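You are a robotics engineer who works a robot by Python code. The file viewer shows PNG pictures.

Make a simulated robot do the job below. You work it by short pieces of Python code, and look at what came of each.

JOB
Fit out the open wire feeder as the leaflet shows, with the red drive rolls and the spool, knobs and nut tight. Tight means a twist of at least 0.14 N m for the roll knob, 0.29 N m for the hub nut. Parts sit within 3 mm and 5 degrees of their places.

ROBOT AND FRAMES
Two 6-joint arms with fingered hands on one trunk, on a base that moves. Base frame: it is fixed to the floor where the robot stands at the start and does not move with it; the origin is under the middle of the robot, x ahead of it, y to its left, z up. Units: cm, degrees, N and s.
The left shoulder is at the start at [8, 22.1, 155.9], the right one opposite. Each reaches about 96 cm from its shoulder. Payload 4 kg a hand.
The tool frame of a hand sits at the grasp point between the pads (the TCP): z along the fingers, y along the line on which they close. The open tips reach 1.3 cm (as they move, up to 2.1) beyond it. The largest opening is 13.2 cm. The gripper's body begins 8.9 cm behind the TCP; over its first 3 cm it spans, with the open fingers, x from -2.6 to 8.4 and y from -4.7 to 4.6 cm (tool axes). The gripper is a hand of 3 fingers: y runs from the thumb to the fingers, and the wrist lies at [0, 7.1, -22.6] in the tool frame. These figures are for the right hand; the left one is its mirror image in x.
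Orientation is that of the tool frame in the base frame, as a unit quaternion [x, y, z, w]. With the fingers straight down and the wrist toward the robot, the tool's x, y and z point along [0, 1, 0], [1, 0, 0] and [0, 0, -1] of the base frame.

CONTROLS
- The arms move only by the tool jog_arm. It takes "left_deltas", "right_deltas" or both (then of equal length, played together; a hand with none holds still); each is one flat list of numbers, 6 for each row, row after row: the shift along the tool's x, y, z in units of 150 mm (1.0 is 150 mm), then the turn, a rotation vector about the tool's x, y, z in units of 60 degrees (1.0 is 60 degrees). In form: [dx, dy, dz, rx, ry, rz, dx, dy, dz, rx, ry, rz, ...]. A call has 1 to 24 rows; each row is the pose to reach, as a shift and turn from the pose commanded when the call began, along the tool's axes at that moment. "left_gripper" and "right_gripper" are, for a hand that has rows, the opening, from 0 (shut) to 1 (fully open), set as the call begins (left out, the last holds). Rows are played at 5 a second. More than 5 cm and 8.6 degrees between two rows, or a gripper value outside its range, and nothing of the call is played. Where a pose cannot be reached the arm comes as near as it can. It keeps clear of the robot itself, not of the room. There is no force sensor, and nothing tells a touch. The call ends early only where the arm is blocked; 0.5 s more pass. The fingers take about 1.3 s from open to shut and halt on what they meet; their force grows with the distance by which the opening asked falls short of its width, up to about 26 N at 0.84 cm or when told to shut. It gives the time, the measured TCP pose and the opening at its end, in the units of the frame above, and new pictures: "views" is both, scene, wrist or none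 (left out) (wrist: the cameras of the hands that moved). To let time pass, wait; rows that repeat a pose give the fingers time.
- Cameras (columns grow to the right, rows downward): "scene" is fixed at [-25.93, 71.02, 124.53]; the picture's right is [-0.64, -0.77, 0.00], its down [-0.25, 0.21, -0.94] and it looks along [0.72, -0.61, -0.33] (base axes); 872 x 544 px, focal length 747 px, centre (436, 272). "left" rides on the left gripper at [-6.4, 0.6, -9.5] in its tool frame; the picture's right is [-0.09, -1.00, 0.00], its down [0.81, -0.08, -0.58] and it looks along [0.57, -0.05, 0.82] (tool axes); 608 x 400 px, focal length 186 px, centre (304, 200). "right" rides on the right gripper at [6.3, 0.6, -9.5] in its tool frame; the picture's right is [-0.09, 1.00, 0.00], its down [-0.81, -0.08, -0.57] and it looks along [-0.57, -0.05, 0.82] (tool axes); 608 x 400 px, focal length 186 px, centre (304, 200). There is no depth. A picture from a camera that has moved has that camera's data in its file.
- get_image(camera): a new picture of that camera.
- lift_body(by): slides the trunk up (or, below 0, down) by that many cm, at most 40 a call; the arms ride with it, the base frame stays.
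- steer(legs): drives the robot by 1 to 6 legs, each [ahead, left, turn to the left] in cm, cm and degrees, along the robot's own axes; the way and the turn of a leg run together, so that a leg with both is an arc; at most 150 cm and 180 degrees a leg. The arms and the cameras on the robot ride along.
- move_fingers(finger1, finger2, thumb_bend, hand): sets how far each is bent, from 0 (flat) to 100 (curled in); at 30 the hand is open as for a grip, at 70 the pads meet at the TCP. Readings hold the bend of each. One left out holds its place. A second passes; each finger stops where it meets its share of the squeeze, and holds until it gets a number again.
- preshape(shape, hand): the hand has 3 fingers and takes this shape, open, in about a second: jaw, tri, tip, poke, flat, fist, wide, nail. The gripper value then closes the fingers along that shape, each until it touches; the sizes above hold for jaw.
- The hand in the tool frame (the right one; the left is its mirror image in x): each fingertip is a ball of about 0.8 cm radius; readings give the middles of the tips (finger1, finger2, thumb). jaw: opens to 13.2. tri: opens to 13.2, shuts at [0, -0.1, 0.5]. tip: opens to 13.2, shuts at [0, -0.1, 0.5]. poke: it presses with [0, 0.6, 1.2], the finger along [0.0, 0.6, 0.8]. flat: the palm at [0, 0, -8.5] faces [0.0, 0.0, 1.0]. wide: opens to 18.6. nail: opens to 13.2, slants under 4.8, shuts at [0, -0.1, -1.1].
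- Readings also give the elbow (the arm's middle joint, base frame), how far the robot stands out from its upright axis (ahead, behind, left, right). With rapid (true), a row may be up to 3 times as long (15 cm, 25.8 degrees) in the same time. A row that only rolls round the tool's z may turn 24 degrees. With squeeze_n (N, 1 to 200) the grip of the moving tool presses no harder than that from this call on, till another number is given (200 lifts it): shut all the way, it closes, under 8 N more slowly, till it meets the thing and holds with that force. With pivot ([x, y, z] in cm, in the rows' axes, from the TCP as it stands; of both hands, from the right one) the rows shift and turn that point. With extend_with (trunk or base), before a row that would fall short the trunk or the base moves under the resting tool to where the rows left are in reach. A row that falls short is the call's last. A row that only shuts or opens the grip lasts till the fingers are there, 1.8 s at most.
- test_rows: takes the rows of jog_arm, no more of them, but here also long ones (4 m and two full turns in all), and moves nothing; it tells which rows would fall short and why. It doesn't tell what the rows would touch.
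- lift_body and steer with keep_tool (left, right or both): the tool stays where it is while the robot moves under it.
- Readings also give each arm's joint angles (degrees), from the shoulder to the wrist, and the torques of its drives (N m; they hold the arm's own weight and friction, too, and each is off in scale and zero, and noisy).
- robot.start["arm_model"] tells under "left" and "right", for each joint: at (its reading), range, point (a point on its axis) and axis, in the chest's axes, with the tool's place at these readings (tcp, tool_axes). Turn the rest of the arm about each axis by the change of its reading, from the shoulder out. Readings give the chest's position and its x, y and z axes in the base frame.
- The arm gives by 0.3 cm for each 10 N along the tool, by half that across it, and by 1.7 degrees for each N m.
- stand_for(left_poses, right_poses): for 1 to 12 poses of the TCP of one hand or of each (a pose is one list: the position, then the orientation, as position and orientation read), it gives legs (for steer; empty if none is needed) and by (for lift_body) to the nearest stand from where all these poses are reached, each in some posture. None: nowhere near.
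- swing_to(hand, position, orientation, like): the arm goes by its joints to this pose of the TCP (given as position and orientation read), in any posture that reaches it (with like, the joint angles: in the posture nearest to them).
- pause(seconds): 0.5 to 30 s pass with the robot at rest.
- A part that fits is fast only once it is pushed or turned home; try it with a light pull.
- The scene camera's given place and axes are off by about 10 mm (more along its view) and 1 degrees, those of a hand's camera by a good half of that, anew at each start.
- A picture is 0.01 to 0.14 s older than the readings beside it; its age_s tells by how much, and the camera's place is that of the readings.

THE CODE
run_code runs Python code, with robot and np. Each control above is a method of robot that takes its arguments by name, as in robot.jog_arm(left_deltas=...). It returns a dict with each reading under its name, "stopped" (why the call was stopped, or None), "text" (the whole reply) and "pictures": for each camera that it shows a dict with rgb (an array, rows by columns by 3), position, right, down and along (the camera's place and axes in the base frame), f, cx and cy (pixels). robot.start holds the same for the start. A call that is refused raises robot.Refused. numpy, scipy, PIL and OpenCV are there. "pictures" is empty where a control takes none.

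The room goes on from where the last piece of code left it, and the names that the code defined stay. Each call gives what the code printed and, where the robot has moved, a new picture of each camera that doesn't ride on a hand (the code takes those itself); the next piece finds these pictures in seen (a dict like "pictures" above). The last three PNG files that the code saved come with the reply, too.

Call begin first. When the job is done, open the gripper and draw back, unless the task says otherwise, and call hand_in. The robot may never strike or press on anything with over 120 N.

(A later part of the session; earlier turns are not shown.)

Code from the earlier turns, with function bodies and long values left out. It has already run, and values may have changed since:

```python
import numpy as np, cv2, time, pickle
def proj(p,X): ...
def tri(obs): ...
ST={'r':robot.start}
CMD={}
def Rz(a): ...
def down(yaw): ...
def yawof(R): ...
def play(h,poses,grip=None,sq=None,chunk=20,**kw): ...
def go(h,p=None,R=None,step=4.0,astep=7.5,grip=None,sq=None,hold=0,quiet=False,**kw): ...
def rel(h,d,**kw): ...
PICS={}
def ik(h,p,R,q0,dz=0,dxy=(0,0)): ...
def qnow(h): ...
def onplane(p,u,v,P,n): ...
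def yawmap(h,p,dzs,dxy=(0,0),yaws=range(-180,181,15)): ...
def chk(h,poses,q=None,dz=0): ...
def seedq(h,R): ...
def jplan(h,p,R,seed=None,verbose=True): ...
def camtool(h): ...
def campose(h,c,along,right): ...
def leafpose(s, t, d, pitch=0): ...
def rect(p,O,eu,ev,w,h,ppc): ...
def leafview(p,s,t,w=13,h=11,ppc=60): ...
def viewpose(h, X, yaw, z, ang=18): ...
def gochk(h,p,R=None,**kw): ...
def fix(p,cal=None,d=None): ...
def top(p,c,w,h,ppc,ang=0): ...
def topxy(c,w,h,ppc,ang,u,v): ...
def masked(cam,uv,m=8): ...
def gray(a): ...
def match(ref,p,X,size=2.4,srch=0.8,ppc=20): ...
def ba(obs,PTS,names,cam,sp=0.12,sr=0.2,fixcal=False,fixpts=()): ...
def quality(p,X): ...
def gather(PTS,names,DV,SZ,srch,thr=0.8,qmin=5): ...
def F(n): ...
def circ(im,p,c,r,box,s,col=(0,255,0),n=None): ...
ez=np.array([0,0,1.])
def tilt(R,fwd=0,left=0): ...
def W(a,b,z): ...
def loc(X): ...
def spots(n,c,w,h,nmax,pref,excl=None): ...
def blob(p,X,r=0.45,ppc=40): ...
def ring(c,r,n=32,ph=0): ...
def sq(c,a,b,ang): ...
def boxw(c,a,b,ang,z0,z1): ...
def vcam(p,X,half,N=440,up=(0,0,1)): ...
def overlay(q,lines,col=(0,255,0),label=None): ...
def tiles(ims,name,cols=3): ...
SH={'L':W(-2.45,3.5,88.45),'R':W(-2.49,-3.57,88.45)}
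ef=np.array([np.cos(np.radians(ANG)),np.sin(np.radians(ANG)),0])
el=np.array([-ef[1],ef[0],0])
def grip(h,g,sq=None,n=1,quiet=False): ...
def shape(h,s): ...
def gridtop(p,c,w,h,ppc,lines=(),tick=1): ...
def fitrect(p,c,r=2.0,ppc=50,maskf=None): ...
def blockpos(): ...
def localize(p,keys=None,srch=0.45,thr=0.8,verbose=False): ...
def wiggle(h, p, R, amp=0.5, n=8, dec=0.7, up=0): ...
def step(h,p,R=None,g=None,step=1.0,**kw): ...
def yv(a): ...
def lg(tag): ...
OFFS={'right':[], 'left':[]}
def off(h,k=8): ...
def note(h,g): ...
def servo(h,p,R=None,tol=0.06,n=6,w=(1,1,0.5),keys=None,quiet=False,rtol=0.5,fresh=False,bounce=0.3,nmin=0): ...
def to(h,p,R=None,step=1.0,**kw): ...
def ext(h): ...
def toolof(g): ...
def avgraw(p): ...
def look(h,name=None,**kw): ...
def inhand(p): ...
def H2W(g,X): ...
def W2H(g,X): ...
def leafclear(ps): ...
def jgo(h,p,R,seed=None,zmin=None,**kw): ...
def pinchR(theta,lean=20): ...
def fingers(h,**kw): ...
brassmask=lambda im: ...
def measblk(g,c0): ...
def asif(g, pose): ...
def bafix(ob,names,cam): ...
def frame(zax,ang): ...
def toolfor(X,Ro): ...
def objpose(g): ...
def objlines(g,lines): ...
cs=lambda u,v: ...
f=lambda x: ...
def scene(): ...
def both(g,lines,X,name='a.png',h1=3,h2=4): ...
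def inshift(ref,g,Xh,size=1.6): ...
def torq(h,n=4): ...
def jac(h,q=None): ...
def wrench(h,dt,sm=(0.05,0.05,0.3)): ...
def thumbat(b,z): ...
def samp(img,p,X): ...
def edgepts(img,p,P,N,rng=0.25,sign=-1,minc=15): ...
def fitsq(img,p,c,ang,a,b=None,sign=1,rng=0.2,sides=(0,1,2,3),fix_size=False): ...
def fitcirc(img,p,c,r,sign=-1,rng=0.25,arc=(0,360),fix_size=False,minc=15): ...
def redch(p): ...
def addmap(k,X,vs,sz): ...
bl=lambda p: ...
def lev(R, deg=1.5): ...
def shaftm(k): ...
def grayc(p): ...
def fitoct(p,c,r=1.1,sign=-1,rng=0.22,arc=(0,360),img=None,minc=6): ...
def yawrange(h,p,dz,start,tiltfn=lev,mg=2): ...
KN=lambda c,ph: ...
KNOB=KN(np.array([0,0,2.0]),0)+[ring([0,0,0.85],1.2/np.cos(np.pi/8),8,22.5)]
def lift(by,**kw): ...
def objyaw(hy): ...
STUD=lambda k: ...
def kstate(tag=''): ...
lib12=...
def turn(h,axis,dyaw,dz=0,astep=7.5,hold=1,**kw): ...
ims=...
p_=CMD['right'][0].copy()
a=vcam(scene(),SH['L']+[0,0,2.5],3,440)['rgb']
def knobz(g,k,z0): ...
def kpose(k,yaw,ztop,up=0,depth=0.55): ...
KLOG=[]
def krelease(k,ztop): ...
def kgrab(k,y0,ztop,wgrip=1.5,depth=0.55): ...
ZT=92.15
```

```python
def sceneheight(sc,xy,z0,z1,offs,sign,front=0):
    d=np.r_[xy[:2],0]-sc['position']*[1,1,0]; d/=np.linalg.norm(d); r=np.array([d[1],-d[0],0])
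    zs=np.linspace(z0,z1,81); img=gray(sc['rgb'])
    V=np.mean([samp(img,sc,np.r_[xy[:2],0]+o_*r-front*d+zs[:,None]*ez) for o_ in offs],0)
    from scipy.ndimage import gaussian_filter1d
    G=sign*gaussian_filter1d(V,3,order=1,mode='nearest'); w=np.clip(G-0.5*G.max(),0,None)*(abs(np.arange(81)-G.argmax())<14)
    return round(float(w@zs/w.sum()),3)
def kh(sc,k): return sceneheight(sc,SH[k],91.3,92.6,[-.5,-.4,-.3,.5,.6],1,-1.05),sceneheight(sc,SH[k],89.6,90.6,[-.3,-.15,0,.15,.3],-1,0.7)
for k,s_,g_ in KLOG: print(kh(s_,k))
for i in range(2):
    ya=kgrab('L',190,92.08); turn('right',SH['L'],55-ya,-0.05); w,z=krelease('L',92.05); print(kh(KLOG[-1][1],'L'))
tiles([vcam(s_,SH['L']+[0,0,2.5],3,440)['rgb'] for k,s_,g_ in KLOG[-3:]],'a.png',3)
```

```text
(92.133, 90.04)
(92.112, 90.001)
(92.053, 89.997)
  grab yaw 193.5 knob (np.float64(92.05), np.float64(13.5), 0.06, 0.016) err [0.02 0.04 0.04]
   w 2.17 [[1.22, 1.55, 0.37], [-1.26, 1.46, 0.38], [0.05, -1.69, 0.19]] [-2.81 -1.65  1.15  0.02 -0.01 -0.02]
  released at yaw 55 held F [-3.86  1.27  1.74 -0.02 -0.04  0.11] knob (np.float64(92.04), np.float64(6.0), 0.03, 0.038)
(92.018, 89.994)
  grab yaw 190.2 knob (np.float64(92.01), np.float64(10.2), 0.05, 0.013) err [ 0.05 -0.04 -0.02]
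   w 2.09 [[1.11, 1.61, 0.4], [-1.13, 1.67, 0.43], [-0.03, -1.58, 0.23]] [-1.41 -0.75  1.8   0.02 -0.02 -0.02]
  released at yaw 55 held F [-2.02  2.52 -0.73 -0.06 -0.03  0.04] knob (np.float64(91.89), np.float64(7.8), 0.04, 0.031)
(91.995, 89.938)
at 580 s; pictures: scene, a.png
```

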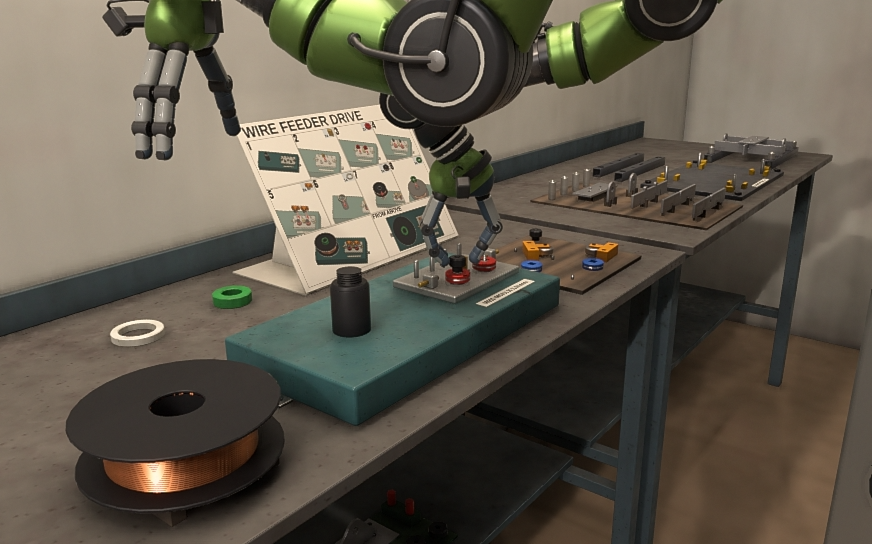

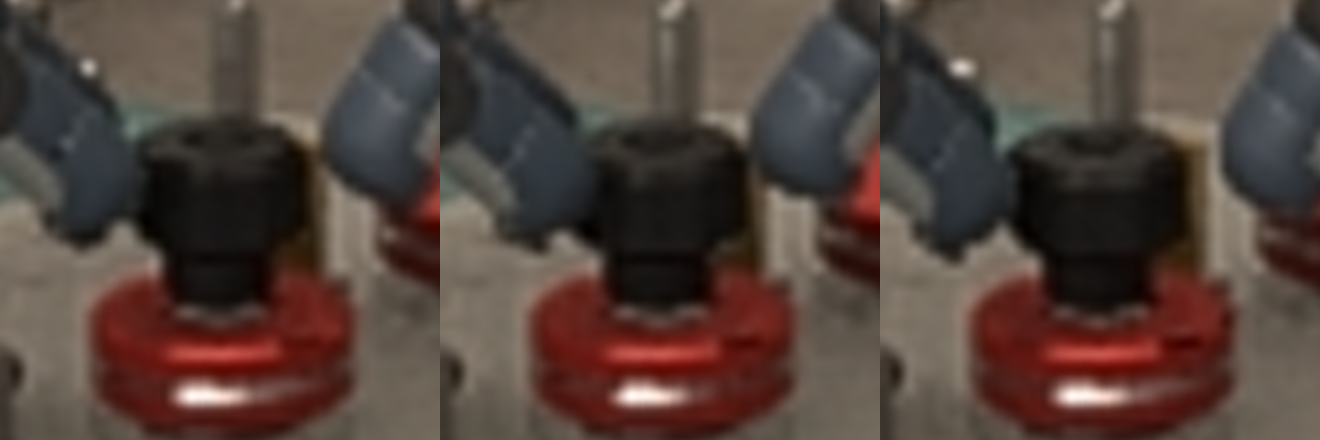

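```python
ZT=91.99
for i in range(4):
    ya=kgrab('L',190,ZT); turn('right',SH['L'],55-ya,-0.04); ZT-=0.037; w,z=krelease('L',ZT); print(kh(KLOG[-1][1],'L'))
    if w[5]<-0.1: break
tiles([vcam(s_,SH['L']+[0,0,2.5],3,440)['rgb'] for k,s_,g_ in KLOG[-3:]],'a.png',3)
```

```text
grab yaw 188.5 knob (np.float64(91.96), np.float64(8.5), 0.03, 0.013) err [ 0.01 -0.01 -0.  ]
   w 2.17 [[1.2, 1.64, 0.38], [-1.23, 1.5, 0.41], [0.02, -1.71, 0.28]] [-2.47 -1.46  1.74  0.01 -0.    0.02]
  released at yaw 55 held F [-1.    2.66  0.05 -0.03 -0.01  0.04] knob (np.float64(91.84), np.float64(14.6), 0.04, 0.035)
(91.976, 89.859)
  grab yaw 195.9 knob (np.float64(91.96), np.float64(15.9), 0.04, 0.015) err [-0.03 -0.04  0.03]
   w 2.11 [[1.19, 1.49, 0.42], [-1.16, 1.48, 0.44], [-0.01, -1.73, 0.34]] [-3.9  -0.84  1.7  -0.03 -0.03  0.02]
  released at yaw 55 held F [-0.84  2.67  0.15 -0.03 -0.01  0.11] knob (np.float64(91.81), np.float64(11.9), 0.01, 0.029)
(91.902, 89.856)
  grab yaw 193.9 knob (np.float64(91.94), np.float64(13.9), 0.04, 0.013) err [0.01 0.03 0.08]
   w 2.15 [[1.17, 1.61, 0.37], [-1.23, 1.53, 0.39], [-0.02, -1.75, 0.36]] [-2.38 -0.55  0.28 -0.03 -0.   -0.  ]
  released at yaw 55 held F [-0.25  2.26 -2.29 -0.02 -0.03 -0.14] knob (np.float64(91.81), np.float64(16.8), 0.03, 0.03)
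(91.855, 89.848)
at 645 s; pictures: scene, a.png
```

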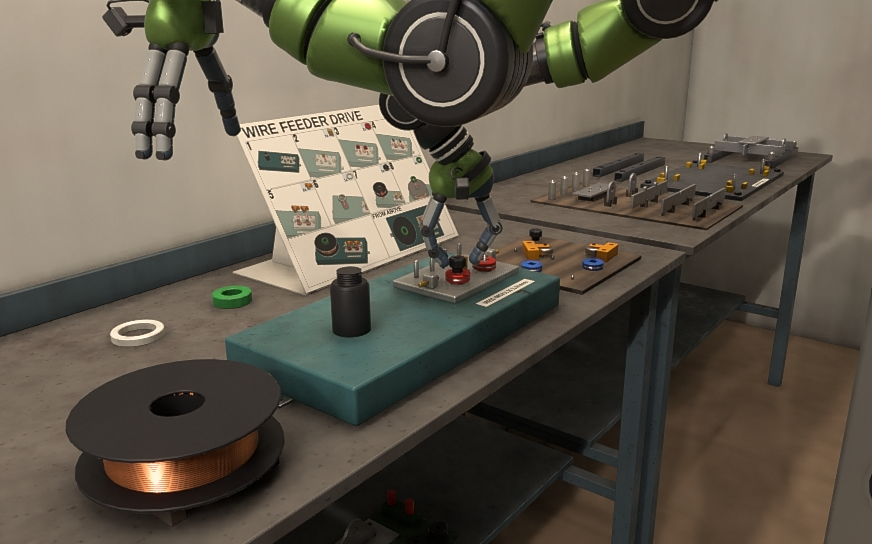

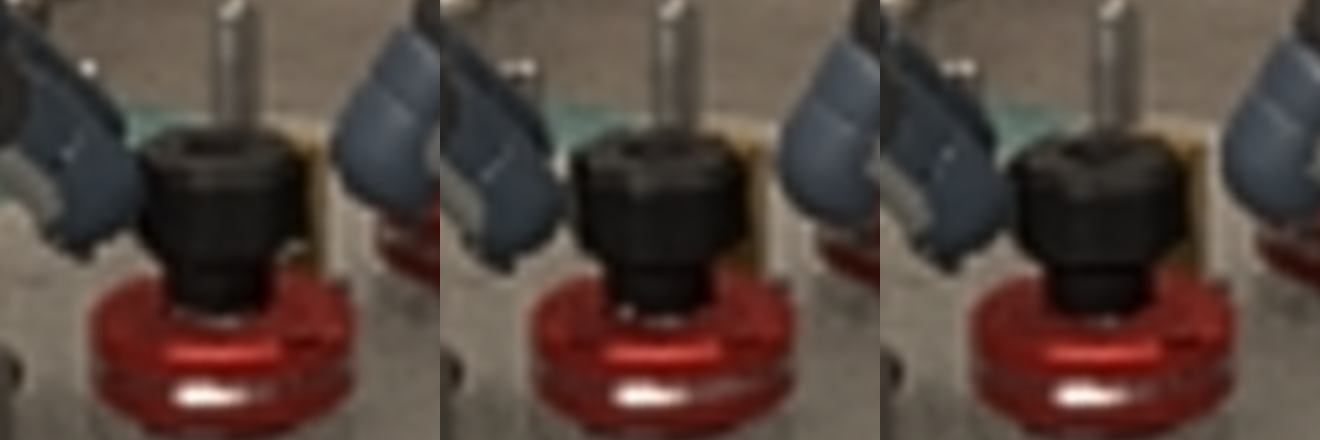

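```python
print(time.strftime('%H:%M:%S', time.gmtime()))
def baseline(h,axis,yaws,n=8):
    Y=[];T=[]
    for y in yaws:
        cur=yawof(CMD[h][1]); d=(y-cur+180)%360-180
        if abs(d)>0.1: turn(h,axis,d,0,astep=8.4,hold=0)
        Y.append(y); T.append(torq(h,n))
    Y=np.array(Y,float);T=np.array(T); co=np.polyfit((Y-Y.mean())/60,T,3 if len(Y)>5 else 2)
    f=lambda y:np.array([np.polyval(co[:,j],(y-Y.mean())/60) for j in range(7)])
    print('baseline resid',np.std([T[i]-f(y) for i,y in enumerate(Y)],0)); return f
turn('right',SH['L'],140,0,astep=8.4,hold=0)
BASE=baseline('right',SH['L'],[192,170,147,125,102,80,57],10)
def ktorque(k,n=12,tag=''):
    h='right'; y=yawof(CMD[h][1])%360; w=wrench(h,torq(h,n)-BASE(y),sm=(0.05,0.05,1.0)); g=look(h); z=knobz(g,k,ZT)
    lag=(z[1]-yawof(g['tool'][1])+22.5)%45-22.5
    print('  %s yaw %.0f F'%(tag,y),w,'knob z %.2f ph %.1f lag %.1f fit %.3f'%(z[0],z[1],lag,z[3]),'w',ST['r']['right_gripper_width']); return w,lag
ZT=91.86
ya=kgrab('L',190,ZT); ktorque('L')
for i in range(6):
    turn('right',SH['L'],-22.5,-0.006); w,lag=ktorque('L')
    if w[5]<-0.25: break
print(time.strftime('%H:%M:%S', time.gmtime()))
```

```text
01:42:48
baseline resid [0.07 0.06 0.07 0.08 0.   0.   0.02]
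  grab yaw 196.5 knob (np.float64(91.91), np.float64(16.5), 0.04, 0.01) err [ 0.08  0.02 -0.  ]
   w 2.2 [[1.18, 1.59, 0.46], [-1.15, 1.51, 0.36], [0.01, -1.63, 0.17]] [ 0.08 -0.24  0.8   0.01 -0.03 -0.12]
   yaw 197 F [ 0.06 -0.38  0.84  0.01  0.   -0.05] knob z 91.95 ph 17.0 lag 0.4 fit 0.008 w 2.18
   yaw 174 F [-1.17 -1.66  0.01  0.01  0.02 -0.23] knob z 91.87 ph 5.6 lag 11.2 fit 0.008 w 2.18
   yaw 152 F [ 1.9   2.8  -1.67 -0.02 -0.01 -0.34] knob z 91.87 ph 4.7 lag -12.2 fit 0.019 w 2.08
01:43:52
at 727 s; pictures: scene
```

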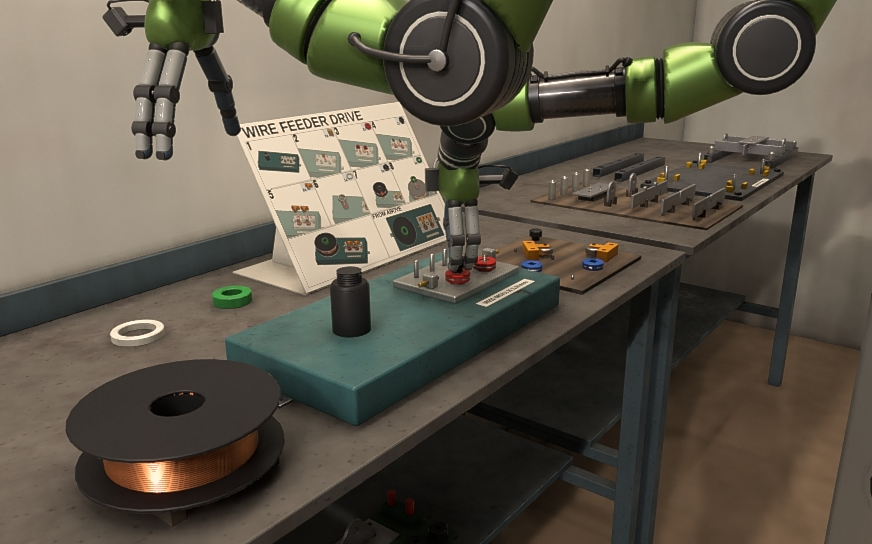

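```python
t1=torq('right',20); grip('right',2.9/13.2); t2=torq('right',20); print(wrench('right',t1-t2,sm=(0.05,0.05,1.0)),wrench('right',t2-BASE(yawof(CMD['right'][1])%360),sm=(0.05,0.05,1.0)))
rel('right',[0,0,3],step=0.7); g=look('right'); print(knobz(g,'L',91.87),kh(scene(),'L'))
grip('right',1.0)
gochk('right',(55,2,97),down(110))
P_=np.r_[SH['L'][:2],0]+[0,0,95.0]+1.0*ef-1.5*el; R_=tilt(down(103),48)
print(ik('right',P_,R_,qnow('right')))
gochk('right',P_,R_)
g=look('right','KL'); print(g['position'],g['n'])
X=np.r_[SH['L'][:2],89.7]
tiles([overlay(vcam(g,X+[0,0,.5],2.8,660),[ring(X,0.8),ring(X,1.75)]),vcam(g,X+[0,0,.5],2.8,660)['rgb']],'a.png',2)
```

```text
right g 0.22 w 2.75 bend [64.0, 63.0, 62.0] tips [[1.16, 1.86, 0.4], [-1.19, 2.02, 0.48], [-0.06, -1.95, 0.3]]
[ 1.72  2.42 -1.87 -0.03 -0.01 -0.29] [-0.12  0.04  0.33  0.01  0.   -0.01]
right t 750.3 pos [51.76  3.2  94.7 ] yaw 151.6 err [-0.03  0.12 -0.01] rot [-0.08  0.03  0.08] w 2.85 q [-36.6, 14.3, 0.0, 75.4, -35.9, -74.4, -109.9]
(np.float64(91.85), np.float64(5.9), 0.01, 0.017) (91.853, 89.847)
right g 1.0 w 13.1 bend [29.0, 30.0, 31.0] tips [[1.25, 7.42, 0.48], [-1.19, 7.4, 0.41], [-0.01, -7.47, 0.38]]
right t 753.3 pos [55.03  2.04 96.89] yaw 110.3 err [ 0.03  0.04 -0.11] rot [ 0.29 -0.3   0.28] w 13.16 q [-34.7, 25.4, 0.0, 62.7, -38.9, -97.5, -77.3]
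(array([-44.8 ,   2.1 ,   0.  ,  78.29, -60.41, -76.84, -26.62]), np.float64(1.7289637484680094e-13))
right t 756.1 pos [53.05  1.93 94.98] yaw 102.9 err [ 0.08 -0.04 -0.02] rot [ 0.11 -0.46 -0.03] w 13.16 q [-45.2, 1.8, 0.0, 78.7, -60.7, -77.2, -26.3]
[41.31 -0.63 96.89] 0
at 756 s; pictures: scene, a.png
```

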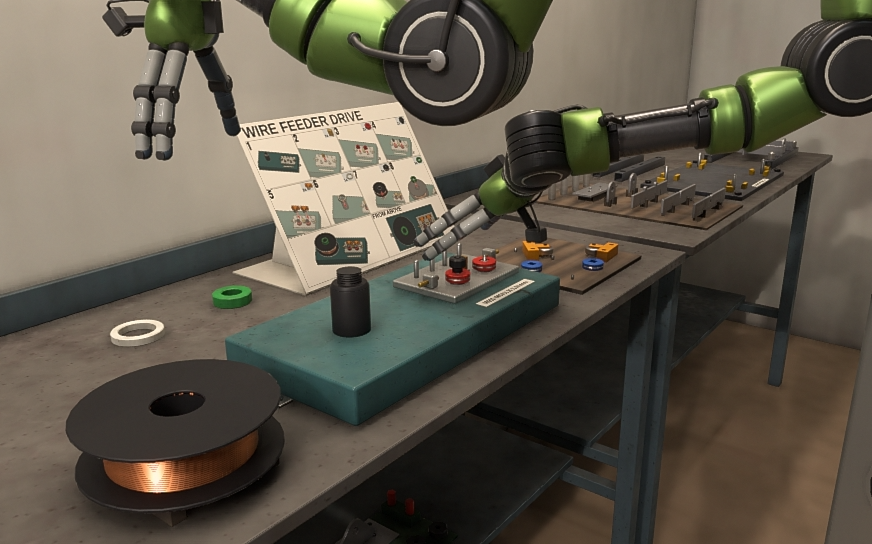

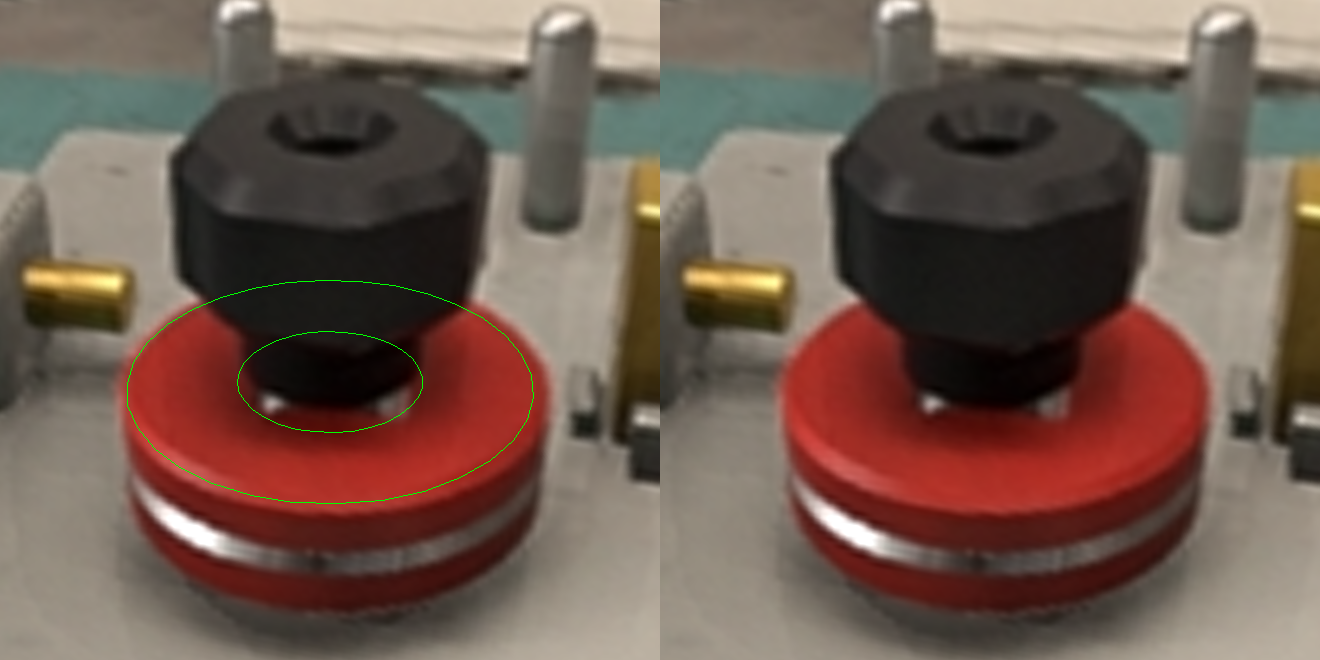

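```python
gochk('right',(55,-3,99),down(125))
gochk('right',(62,-25,100),down(140),grip=3.0/13.2)
K2=np.array([71.65,-34.79,84.9])
for dz in (-8,-10,-12): print(dz,ik('right',K2,down(150),qnow('right'),dz))
lift(-10)
gochk('right',(70.5,-34.8,89),lev(down(150)))
g=look('right','K2a'); print(g['n'])
ob=[]
for p in (F('Bb'),PICS['roll2'],g):
    o=fitoct(p,K2); print(o); ob.append((p,*proj(p,o[0])))
print(tri(ob))
tiles([overlay(vcam(g,o[0],3,660),[ring(o[0],o[1]/np.cos(np.pi/8),8,o[2]+22.5)])],'a.png',1)
```

```text
right t 758.3 pos [55.04 -2.91 98.96] yaw 125.0 err [ 0.04  0.09 -0.04] rot [ 0.14 -0.07  0.02] w 13.16 q [-30.0, 17.4, 0.0, 78.1, -39.7, -90.7, -97.1]
right t 760.8 pos [ 61.82 -24.98  99.73] yaw 139.8 err [-0.18  0.02 -0.27] rot [ 0.01  0.26 -0.2 ] w 2.96 q [-1.9, 15.7, 0.0, 81.9, -27.6, -68.1, -134.4]
-8 (array([   9.14,   41.8 ,    0.  ,   26.98,  -24.61,  -33.17, -142.71]), np.float64(6.335912789022817e-11))
-10 (array([   9.14,   38.17,    0.  ,   37.38,  -21.02,  -39.42, -147.15]), np.float64(4.2542801683035305e-14))
-12 (array([   9.15,   36.2 ,    0.  ,   44.41,  -19.08,  -44.17, -149.76]), np.float64(7.724590496675405e-11))
[0.33, 0.09, 146.86] [-72.1, 11.9]
right t 764.0 pos [ 70.31 -34.46  89.01] yaw 149.8 err [-0.19  0.34  0.01] rot [-0.1  -0.13 -0.15] w 3.05 q [9.1, 31.6, 0.0, 56.5, -16.5, -52.2, -153.1]
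1
(array([ 71.53, -34.73,  84.9 ]), np.float64(1.048), np.float64(9.5), 0.007, 96)
(array([ 71.49, -34.66,  84.9 ]), np.float64(1.044), np.float64(9.2), 0.011, 92)
(array([ 71.6 , -34.52,  84.9 ]), np.float64(1.174), np.float64(7.8), 0.034, 87)
(array([ 71.49, -34.72,  85.15]), [0.021, 0.074, 0.092])
at 764 s; pictures: scene, a.png
```

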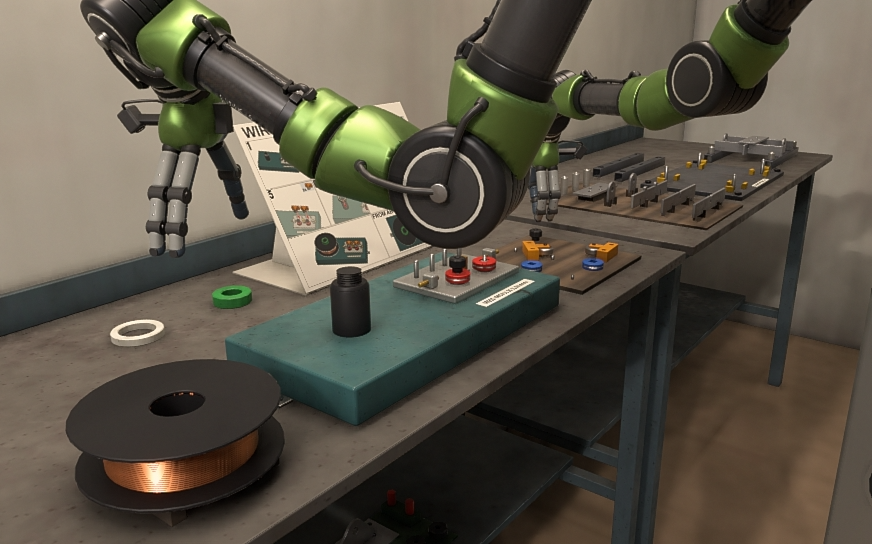

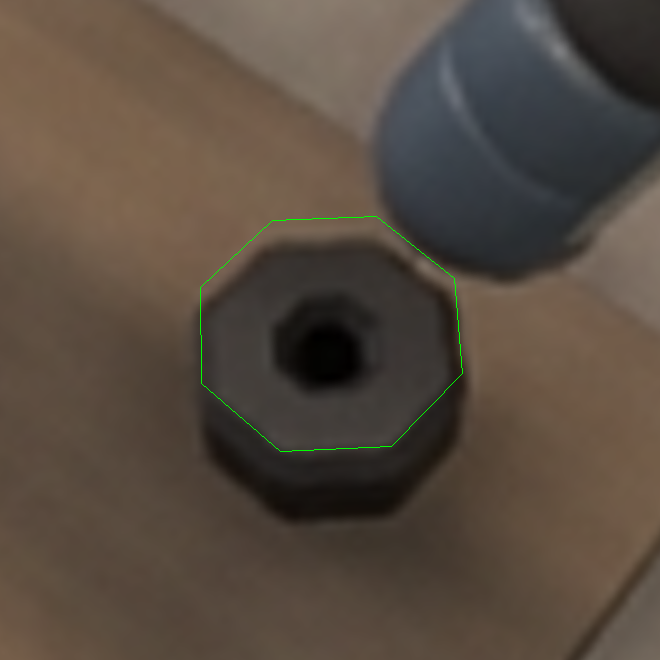

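```python
K2=np.array([71.51,-34.70,84.9]); gy=144.3; Rg=lev(down(gy))
T=K2-0.22*yv(gy); T[2]=84.75
OFFS['right']=[]; note('right',g)
to('right',T+[0,0,1.8],Rg); g=servo('right',T+[0,0,1.8],Rg,tol=0.08,n=4,nmin=1); print(fitoct(g,K2))
base=torq('right',3)
to('right',T,step=0.5); g=servo('right',T,Rg,tol=0.06,w=(1,1,0.6),n=3,bounce=0.2); print(wrench('right',torq('right',3)-base),fitoct(g,K2))
r=grip('right',2.1/13.2,sq=200)
r=grip('right',1.5/13.2)
g=look('right','kn2'); print(g['tool'][0],fitoct(g,K2))
t0,Rg0=g['tool']
for dz in (0.8,1.6,4):
    rel('right',[0,0,dz],step=0.4 if dz<1 else 1.0,quiet=True); g=look('right'); q=asif(g,(t0,Rg0))
    print(ST['r']['right_fingertips'],ST['r']['right_gripper_width']); o=fitoct(q,K2+0.1*yv(gy)); print('  ',o)
OBJ=(Rg0.inv().apply(o[0]-[0,0,2.0]-t0),Rg0.inv()*Rz(o[2]))
both(g,objlines(g,KNOB),objpose(g)[0]+[0,0,1.2],h1=3,h2=4)
```

```text
servo it 4 n 0 tool [ 71.74 -34.83  86.45] err [ 0.05 -0.   -0.1 ] rot [ 0.09 -0.06 -0.04] off [-0.1   0.09 -0.1 ]
(array([ 71.47, -34.59,  84.9 ]), np.float64(1.018), np.float64(9.4), 0.014, 95)
servo it 3 n 0 tool [ 71.75 -34.87  84.74] err [ 0.06 -0.05 -0.01] rot [ 0.08 -0.06 -0.03] off [-0.05 -0.05 -0.08]
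[ 0.39 -0.17 -0.1  -0.02  0.01 -0.06] (array([ 71.48, -34.62,  84.9 ]), np.float64(1.028), np.float64(9.6), 0.023, 91)
right g 0.159 w 2.23 bend [65.0, 65.0, 64.0] tips [[1.12, 1.67, 0.41], [-1.19, 1.65, 0.4], [-0.08, -1.76, 0.28]]
right g 0.114 w 2.09 bend [65.0, 65.0, 64.0] tips [[1.22, 1.67, 0.48], [-1.25, 1.56, 0.35], [-0.04, -1.59, 0.24]]
[ 71.77 -34.87  84.75] (array([ 71.5 , -34.54,  84.9 ]), np.float64(1.045), np.float64(14.4), 0.015, 89)
[[1.22, 1.67, 0.48], [-1.18, 1.59, 0.54], [-0.04, -1.59, 0.24]] 2.04
   (array([ 71.49, -34.56,  84.9 ]), np.float64(1.023), np.float64(16.1), 0.021, 93)
[[1.26, 1.73, 0.4], [-1.16, 1.62, 0.45], [0.08, -1.61, 0.29]] 2.04
   (array([ 71.52, -34.57,  84.9 ]), np.float64(1.034), np.float64(16.1), 0.018, 96)
[[1.26, 1.73, 0.4], [-1.16, 1.62, 0.45], [0.08, -1.61, 0.29]] 2.04
   (array([ 71.53, -34.57,  84.9 ]), np.float64(1.037), np.float64(15.9), 0.013, 93)
at 781 s; pictures: scene, a.png
```

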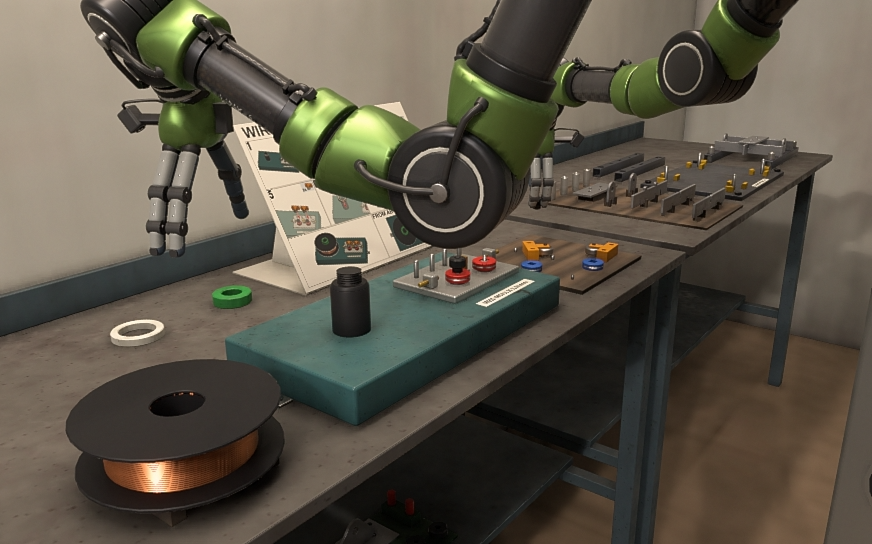

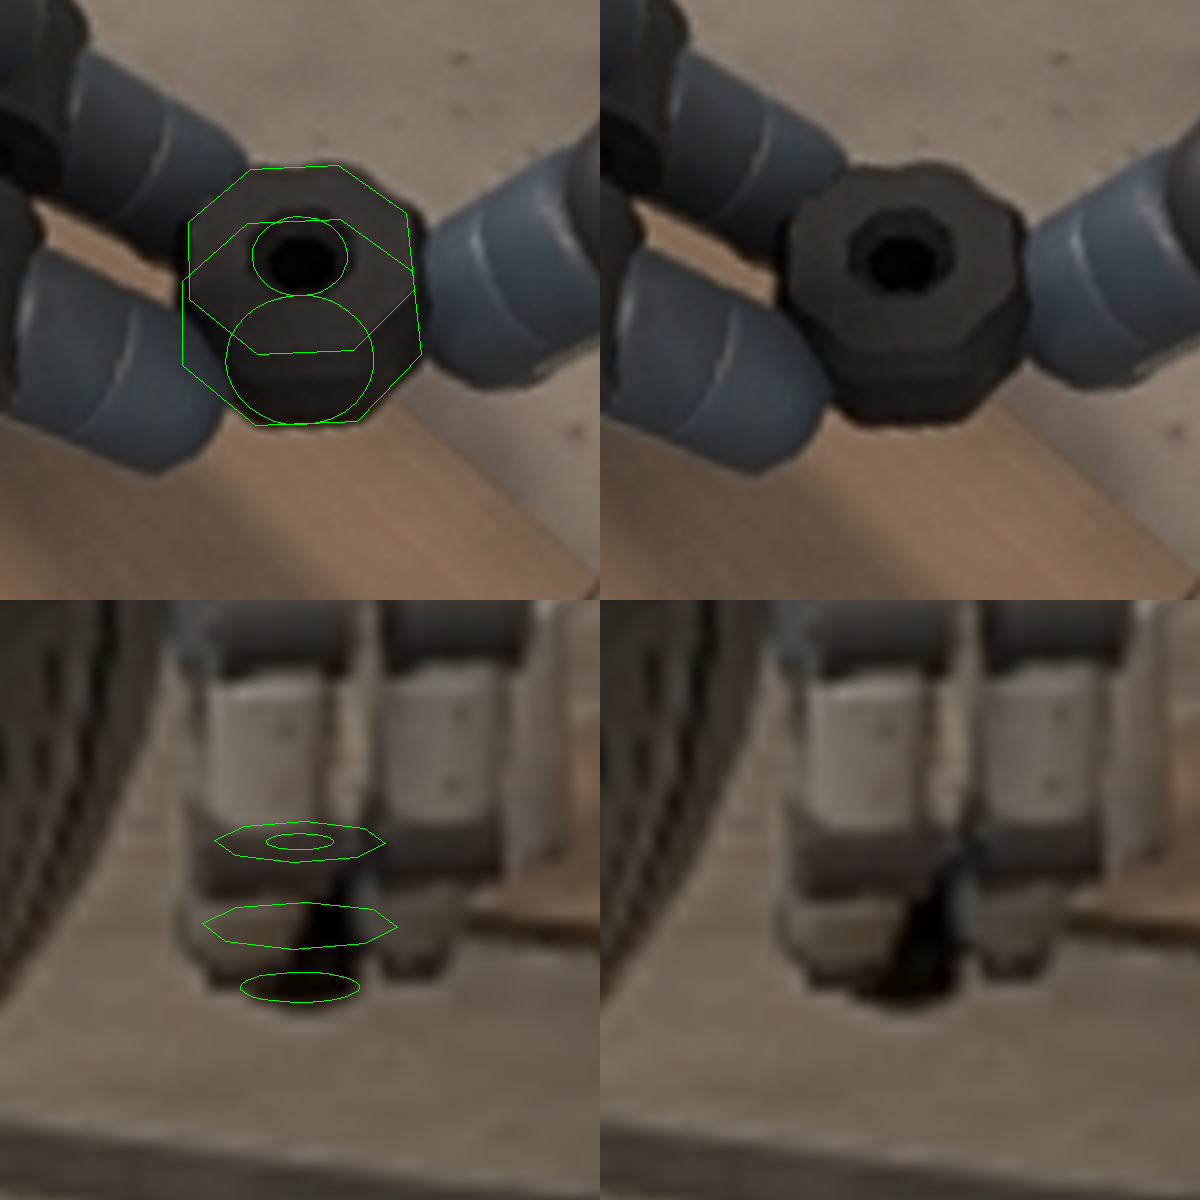

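```python
gochk('right',(62,-22,92),step=2.5)
lift(10)
SK='R'
Tp,Rp=toolfor(np.r_[SH['R'][:2],90.55],Rz(objyaw(189))); print(Tp,yawof(Rp))
gochk('right',(56,-10,97),down(170),step=2.5)
gochk('right',Tp+[0,0,3],Rp,step=2.5)
OFFS['right']=[]
g=servo('right',Tp+[0,0,1.5],Rp,tol=0.08,nmin=1,n=3,bounce=0.2)
q=asif(g,(t0,Rg0)); print(fitoct(q,o[0]),ST['r']['right_gripper_width'])
to('right',Tp+[0,0,0.4],step=0.4)
g=servo('right',Tp+[0,0,0.4],Rp,tol=0.04,n=6,w=(1,1,0.3),bounce=0.2)
both(g,objlines(g,KNOB)+STUD('R'),SH['R']+[0,0,3],h1=3,h2=4)
```

```text
right t 783.2 pos [ 61.9  -21.87  91.78] yaw 144.3 err [-0.1   0.13 -0.22] rot [-0.02 -0.13 -0.04] w 2.04 q [-4.7, 16.3, 0.0, 84.7, -25.2, -71.3, -137.8]
[0.35, 0.09, 156.65] [-82.1, 1.9]
[53.63 -3.73 92.4 ] -171.00000000000003
right t 787.1 pos [56.01 -9.87 97.21] yaw 170.2 err [0.01 0.13 0.21] rot [-0.03 -0.32  0.18] w 1.95 q [-18.0, 7.1, 0.0, 88.8, -20.1, -60.5, -147.8]
right t 788.7 pos [53.67 -3.61 95.44] yaw -171.1 err [0.04 0.12 0.04] rot [ 0.02 -0.35 -0.08] w 1.95 q [-24.1, 6.7, 0.0, 86.8, -11.3, -56.1, -161.6]
servo it 3 n 5 tool [53.58 -3.86 93.84] err [-0.05 -0.14 -0.06] rot [0.08 0.1  0.23] off [ 0.09 -0.11 -0.08]
(array([ 71.59, -34.61,  84.9 ]), np.float64(1.058), np.float64(14.1), 0.012, 95) 1.88
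servo it 5 n 5 tool [53.59 -3.7  92.74] err [-0.04  0.02 -0.06] rot [ 0.27  0.02 -0.27] off [ 0.1  -0.11 -0.11]
at 797 s; pictures: scene, a.png
```

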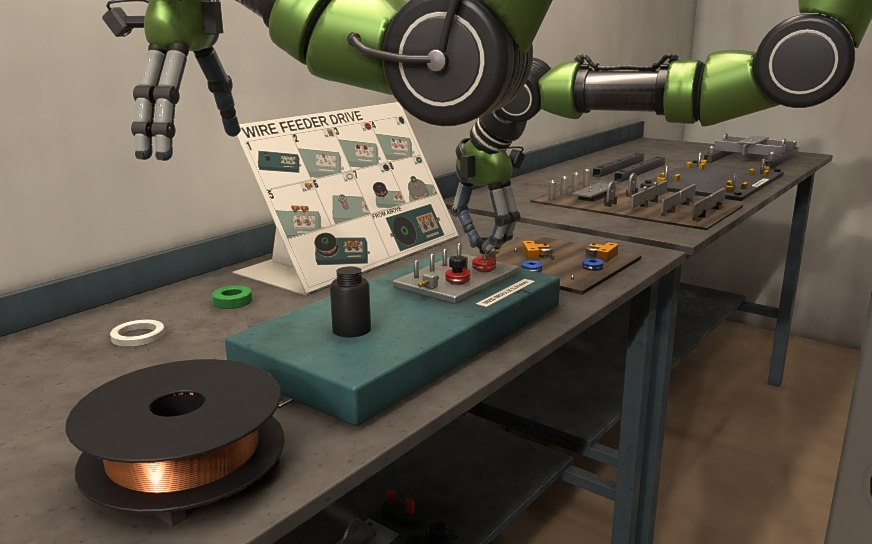

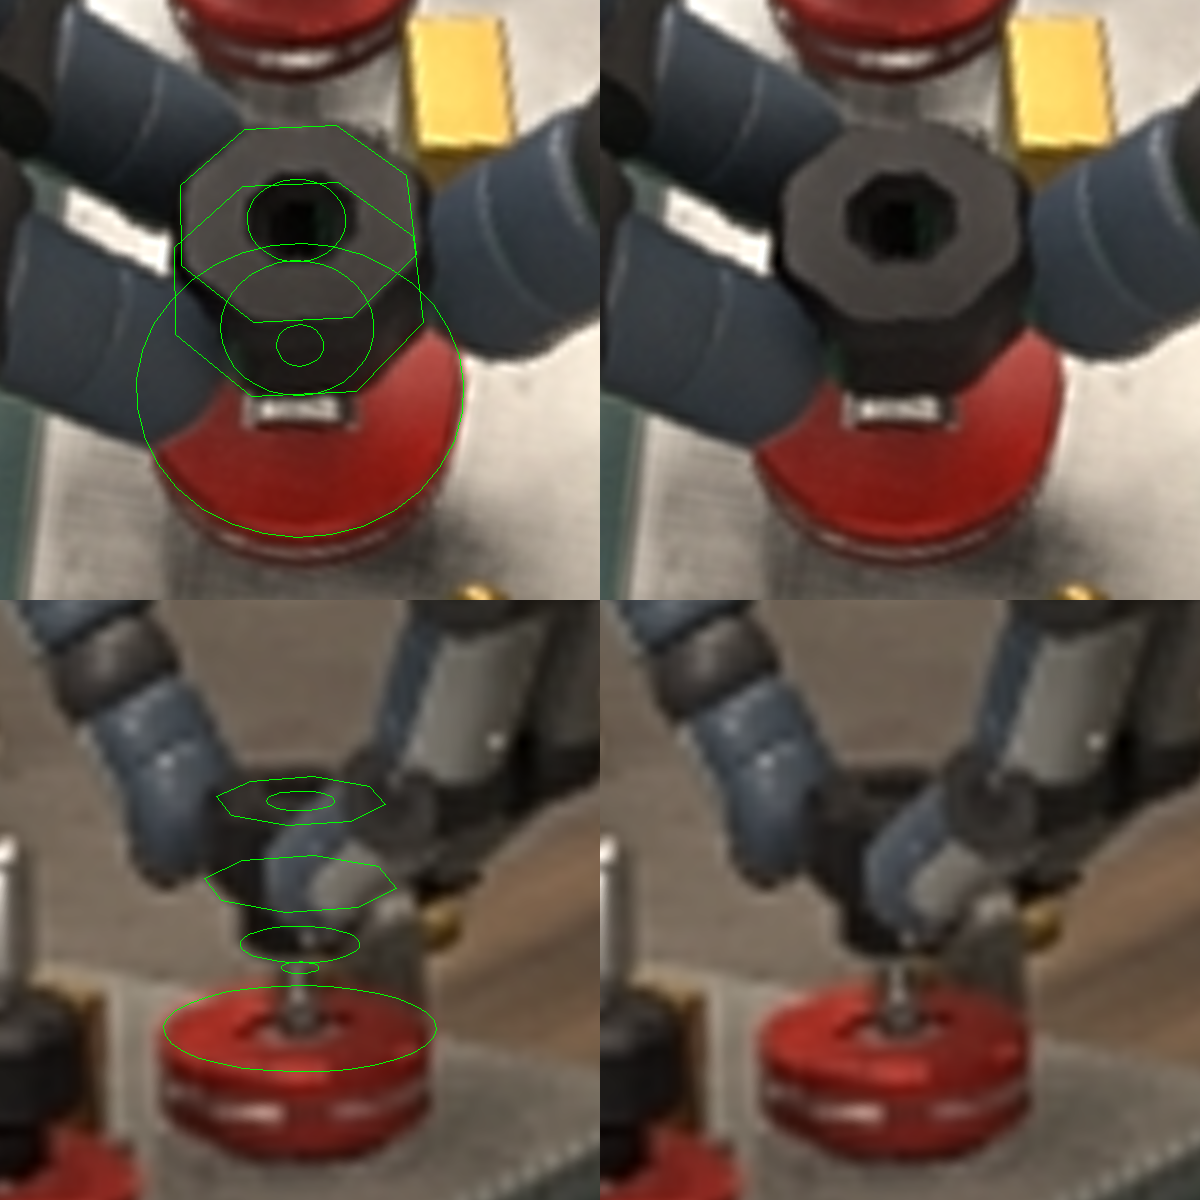

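```python
q=asif(g,(t0,Rg0)); o=fitoct(q,o[0]+[0.05,-0.05,0.1]); print(o)
OBJ=(Rg0.inv().apply(o[0]-[0,0,2.0]-t0),Rg0.inv()*Rz(o[2]))
Tp,Rp=toolfor(np.r_[SH['R'][:2],90.55],Rz(objyaw(189))); print(Tp)
g=servo('right',Tp+[0,0,0.4],Rp,tol=0.04,n=4,w=(1,1,0.3),bounce=0.2)
base=torq('right',6)
for dz in (0.15,-0.05,-0.2,-0.35,-0.5,-0.65):
    to('right',Tp+[0,0,dz],step=0.3,hold=1); g,w=kstate(dz)
    if w[2]<-2.3: break
print(objpose(g)[0])
if objpose(g)[0][2]<90.35:
    turn('right',SH['R'],-132,-0.04); g,w=kstate('turned')
    base=torq('right',5); p_=CMD['right'][0].copy()
    for dz in (0.2,0.45):
        go('right',p_+[0,0,dz],quiet=True,hold=1); g,w=kstate(dz)
    go('right',p_+[0,0,.1],quiet=True,hold=1); g,w=kstate(0.1)
both(g,objlines(g,KNOB)+STUD('R'),SH['R']+[0,0,2.5],h1=3.5,h2=4)
```

```text
(array([ 71.53, -34.64,  85.  ]), np.float64(1.044), np.float64(14.1), 0.009, 93)
[53.58 -3.68 92.3 ]
servo it 0 n 5 tool [53.59 -3.7  92.75] err [ 0.01 -0.03  0.04] rot [ 0.27  0.02 -0.27] off [ 0.1  -0.09 -0.12]
0.15 obj [ 0.    0.01 90.71] n 5 F [-0.31 -0.17  0.92  0.03 -0.01  0.02] inhand [ 0.01 -0.  ] (np.float64(1.047), np.float64(15.8)) 1.95
-0.05 obj [ 0.03  0.03 90.58] n 5 F [ 0.26 -0.23 -0.52  0.01 -0.03  0.01] inhand [ 0.02 -0.  ] (np.float64(1.049), np.float64(15.8)) 1.96
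-0.2 obj [ 0.    0.01 90.39] n 5 F [ 2.67 -0.39 -0.76 -0.01  0.04  0.01] inhand [ 0.06 -0.01] (np.float64(1.052), np.float64(15.7)) 1.96
-0.35 obj [-0.06  0.03 90.19] n 5 F [ 1.58 -1.8  -0.02  0.01  0.01  0.05] inhand [0.06 0.02] (np.float64(1.048), np.float64(16.0)) 1.96
-0.5 obj [-0.06  0.02 90.17] n 4 F [ 3.38 -1.23 -0.9   0.    0.02  0.06] inhand [0.06 0.03] (np.float64(1.052), np.float64(15.9)) 1.98
-0.65 obj [-0.06  0.01 90.13] n 4 F [ 3.01 -1.71 -5.11  0.03 -0.02  0.  ] inhand [0.07 0.07] (np.float64(1.057), np.float64(14.1)) 2.02
[53.18 -3.68 90.13]
turned obj [-0.01 -0.02 90.06] n 5 F [-1.02 -0.75 -0.34 -0.06  0.17 -0.24] inhand [-0.07 -0.11] (np.float64(1.106), np.float64(16.3)) 2.01
0.2 obj [-0.05 -0.03 90.1 ] n 5 F [-3.65 -1.21  3.47  0.   -0.01  0.05] inhand [-0.14 -0.09] (np.float64(1.101), np.float64(16.8)) 1.99
0.45 obj [-0.06 -0.05 90.16] n 5 F [-4.2  -0.93  8.82  0.01 -0.02 -0.04] inhand [-0.06  0.02] (np.float64(1.03), np.float64(16.6)) 1.96
0.1 obj [-0.07 -0.01 90.12] n 5 F [-4.2   0.61  2.28 -0.01 -0.03  0.12] inhand [-0.11 -0.09] (np.float64(1.1), np.float64(17.2)) 1.95
at 827 s; pictures: scene, a.png
```

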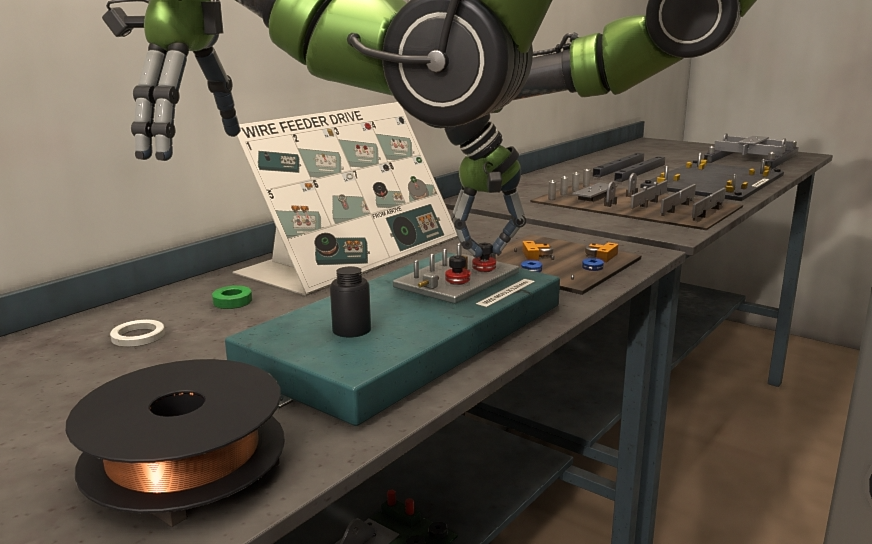

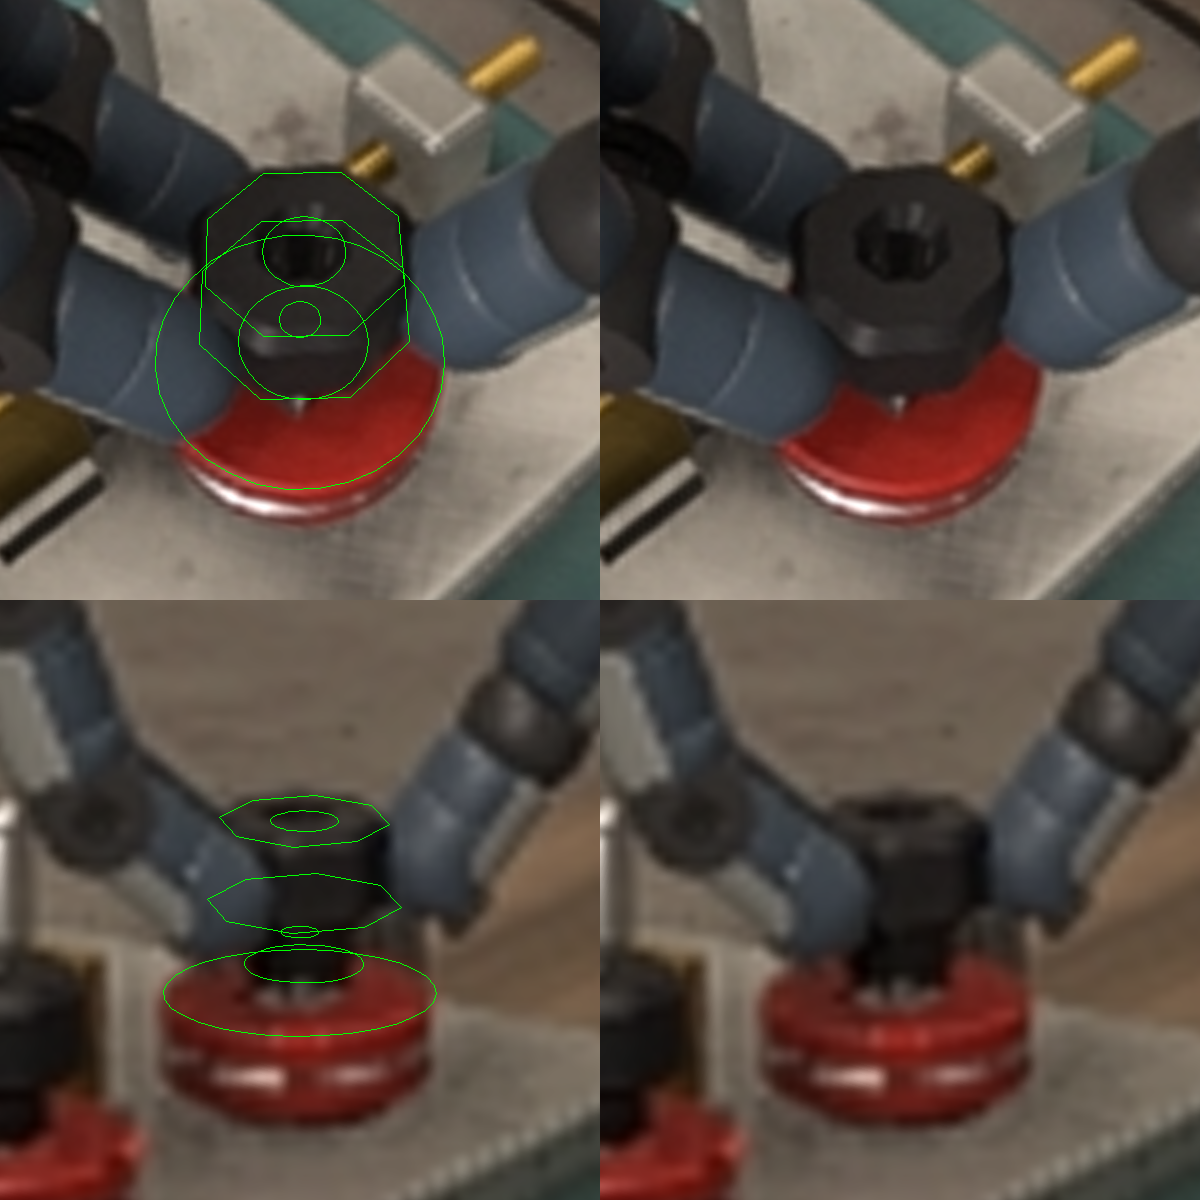

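```python
ZT=92.14
w,z=krelease('R',ZT); print(kh(KLOG[-1][1],'R'))
TOT=132
for i in range(5):
    ya=kgrab('R',187,ZT)
    if ya>195: raise Exception('yaw')
    turn('right',SH['R'],54-ya,-0.04); TOT+=ya-54; ZT-=0.037; w,z=krelease('R',ZT); print(TOT,kh(KLOG[-1][1],'R'))
    if w[5]<-0.2: break
tiles([vcam(s_,SH['R']+[0,0,2.5],3,440)['rgb'] for k,s_,g_ in KLOG[-6::2]]+[vcam(g_,SH['R']+[0,0,2.5],4.5,440)['rgb'] for k,s_,g_ in KLOG[-5::2]],'a.png',3)
```

```text
released at yaw 57 held F [-3.96  0.55 -1.68 -0.03 -0.04  0.11] knob (np.float64(91.81), np.float64(18.9), 0.02, 0.026)
(92.131, 90.02)
  grab yaw 154.9 knob (np.float64(92.21), np.float64(19.9), 0.01, 0.016) err [-0.01 -0.02  0.08]
   w 2.16 [[1.19, 1.58, 0.39], [-1.23, 1.6, 0.41], [0.03, -1.73, 0.34]] [-2.15 -0.01  0.14 -0.02 -0.01  0.01]
  released at yaw 54 held F [ 0.41 -0.94 -0.02  0.02 -0.   -0.11] knob (np.float64(92.11), np.float64(7.9), 0.0, 0.022)
232.9 (92.115, 89.979)
  grab yaw 186.8 knob (np.float64(92.19), np.float64(6.8), 0.02, 0.012) err [ 0.05  0.01 -0.07]
   w 2.17 [[1.18, 1.74, 0.44], [-1.25, 1.83, 0.42], [0.03, -1.75, 0.36]] [ 0.59 -0.4   1.3   0.02 -0.   -0.  ]
  released at yaw 54 held F [ 1.77 -1.51  0.35  0.04  0.01 -0.08] knob (np.float64(92.1), np.float64(17.0), 0.0, 0.027)
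365.70000000000005 (92.093, 89.945)
  grab yaw 197.0 knob (np.float64(92.13), np.float64(17.0), 0.02, 0.017) err [ 0.09 -0.03 -0.02]
   w 2.07 [[1.16, 1.56, 0.32], [-1.15, 1.73, 0.52], [0.07, -1.58, 0.26]] [-0.89  0.15  1.49 -0.03  0.    0.01]
Traceback (most recent call last):
  File "code88", line 7, in <module>
    if ya>195: raise Exception('yaw')
               ^^^^^^^^^^^^^^^^^^^^^^
Exception: yaw
at 892 s; pictures: scene
```

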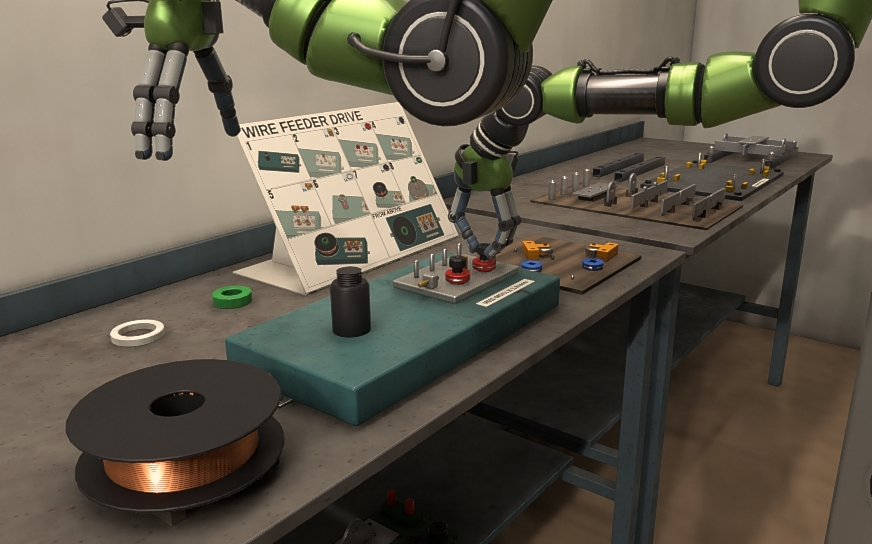

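```python
for i in range(4):
    if i: ya=kgrab('R',187,ZT)
    turn('right',SH['R'],54-ya,-0.04); TOT+=ya-54; ZT-=0.037; w,z=krelease('R',ZT); print(TOT,kh(KLOG[-1][1],'R'))
    if w[5]<-0.2: break
tiles([vcam(s_,SH['R']+[0,0,2.5],3,440)['rgb'] for k,s_,g_ in KLOG[-6::2]]+[vcam(g_,SH['R']+[0,0,2.5],4.5,440)['rgb'] for k,s_,g_ in KLOG[-5::2]],'a.png',3)
```

```text
released at yaw 54 held F [-1.65 -0.04  0.78  0.   -0.02  0.02] knob (np.float64(92.03), np.float64(13.4), 0.01, 0.019)
508.70000000000005 (92.035, 89.944)
  grab yaw 195.7 knob (np.float64(92.11), np.float64(15.7), 0.03, 0.018) err [-0.03 -0.03 -0.06]
   w 2.2 [[1.24, 1.59, 0.5], [-1.23, 1.59, 0.42], [0.0, -1.66, 0.15]] [-2.05 -0.47  1.16  0.03 -0.01 -0.01]
  released at yaw 54 held F [ 1.45  1.89  0.54 -0.02  0.01  0.08] knob (np.float64(92.02), np.float64(9.1), 0.01, 0.015)
650.4000000000001 (91.977, 89.903)
  grab yaw 189.3 knob (np.float64(92.07), np.float64(9.3), 0.02, 0.019) err [ 0.03 -0.04 -0.01]
   w 2.21 [[1.22, 1.47, 0.43], [-1.24, 1.62, 0.39], [0.0, -1.73, 0.16]] [-1.67 -0.13  0.79 -0.02 -0.01  0.04]
  released at yaw 54 held F [-0.73 -1.05  0.26 -0.01 -0.01 -0.04] knob (np.float64(91.98), np.float64(6.3), 0.02, 0.015)
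785.7 (91.95, 89.814)
  grab yaw 186.6 knob (np.float64(92.04), np.float64(6.6), 0.02, 0.019) err [0.02 0.03 0.05]
   w 2.22 [[1.1, 1.72, 0.42], [-1.2, 1.73, 0.37], [0.03, -1.72, 0.33]] [-2.24 -1.31  1.56  0.01  0.03  0.04]
  released at yaw 54 held F [ 0.28 -0.72 -1.35  0.01 -0.01  0.04] knob (np.float64(91.94), np.float64(16.2), 0.0, 0.022)
918.3000000000001 (91.934, 89.813)
at 966 s; pictures: scene, a.png
```

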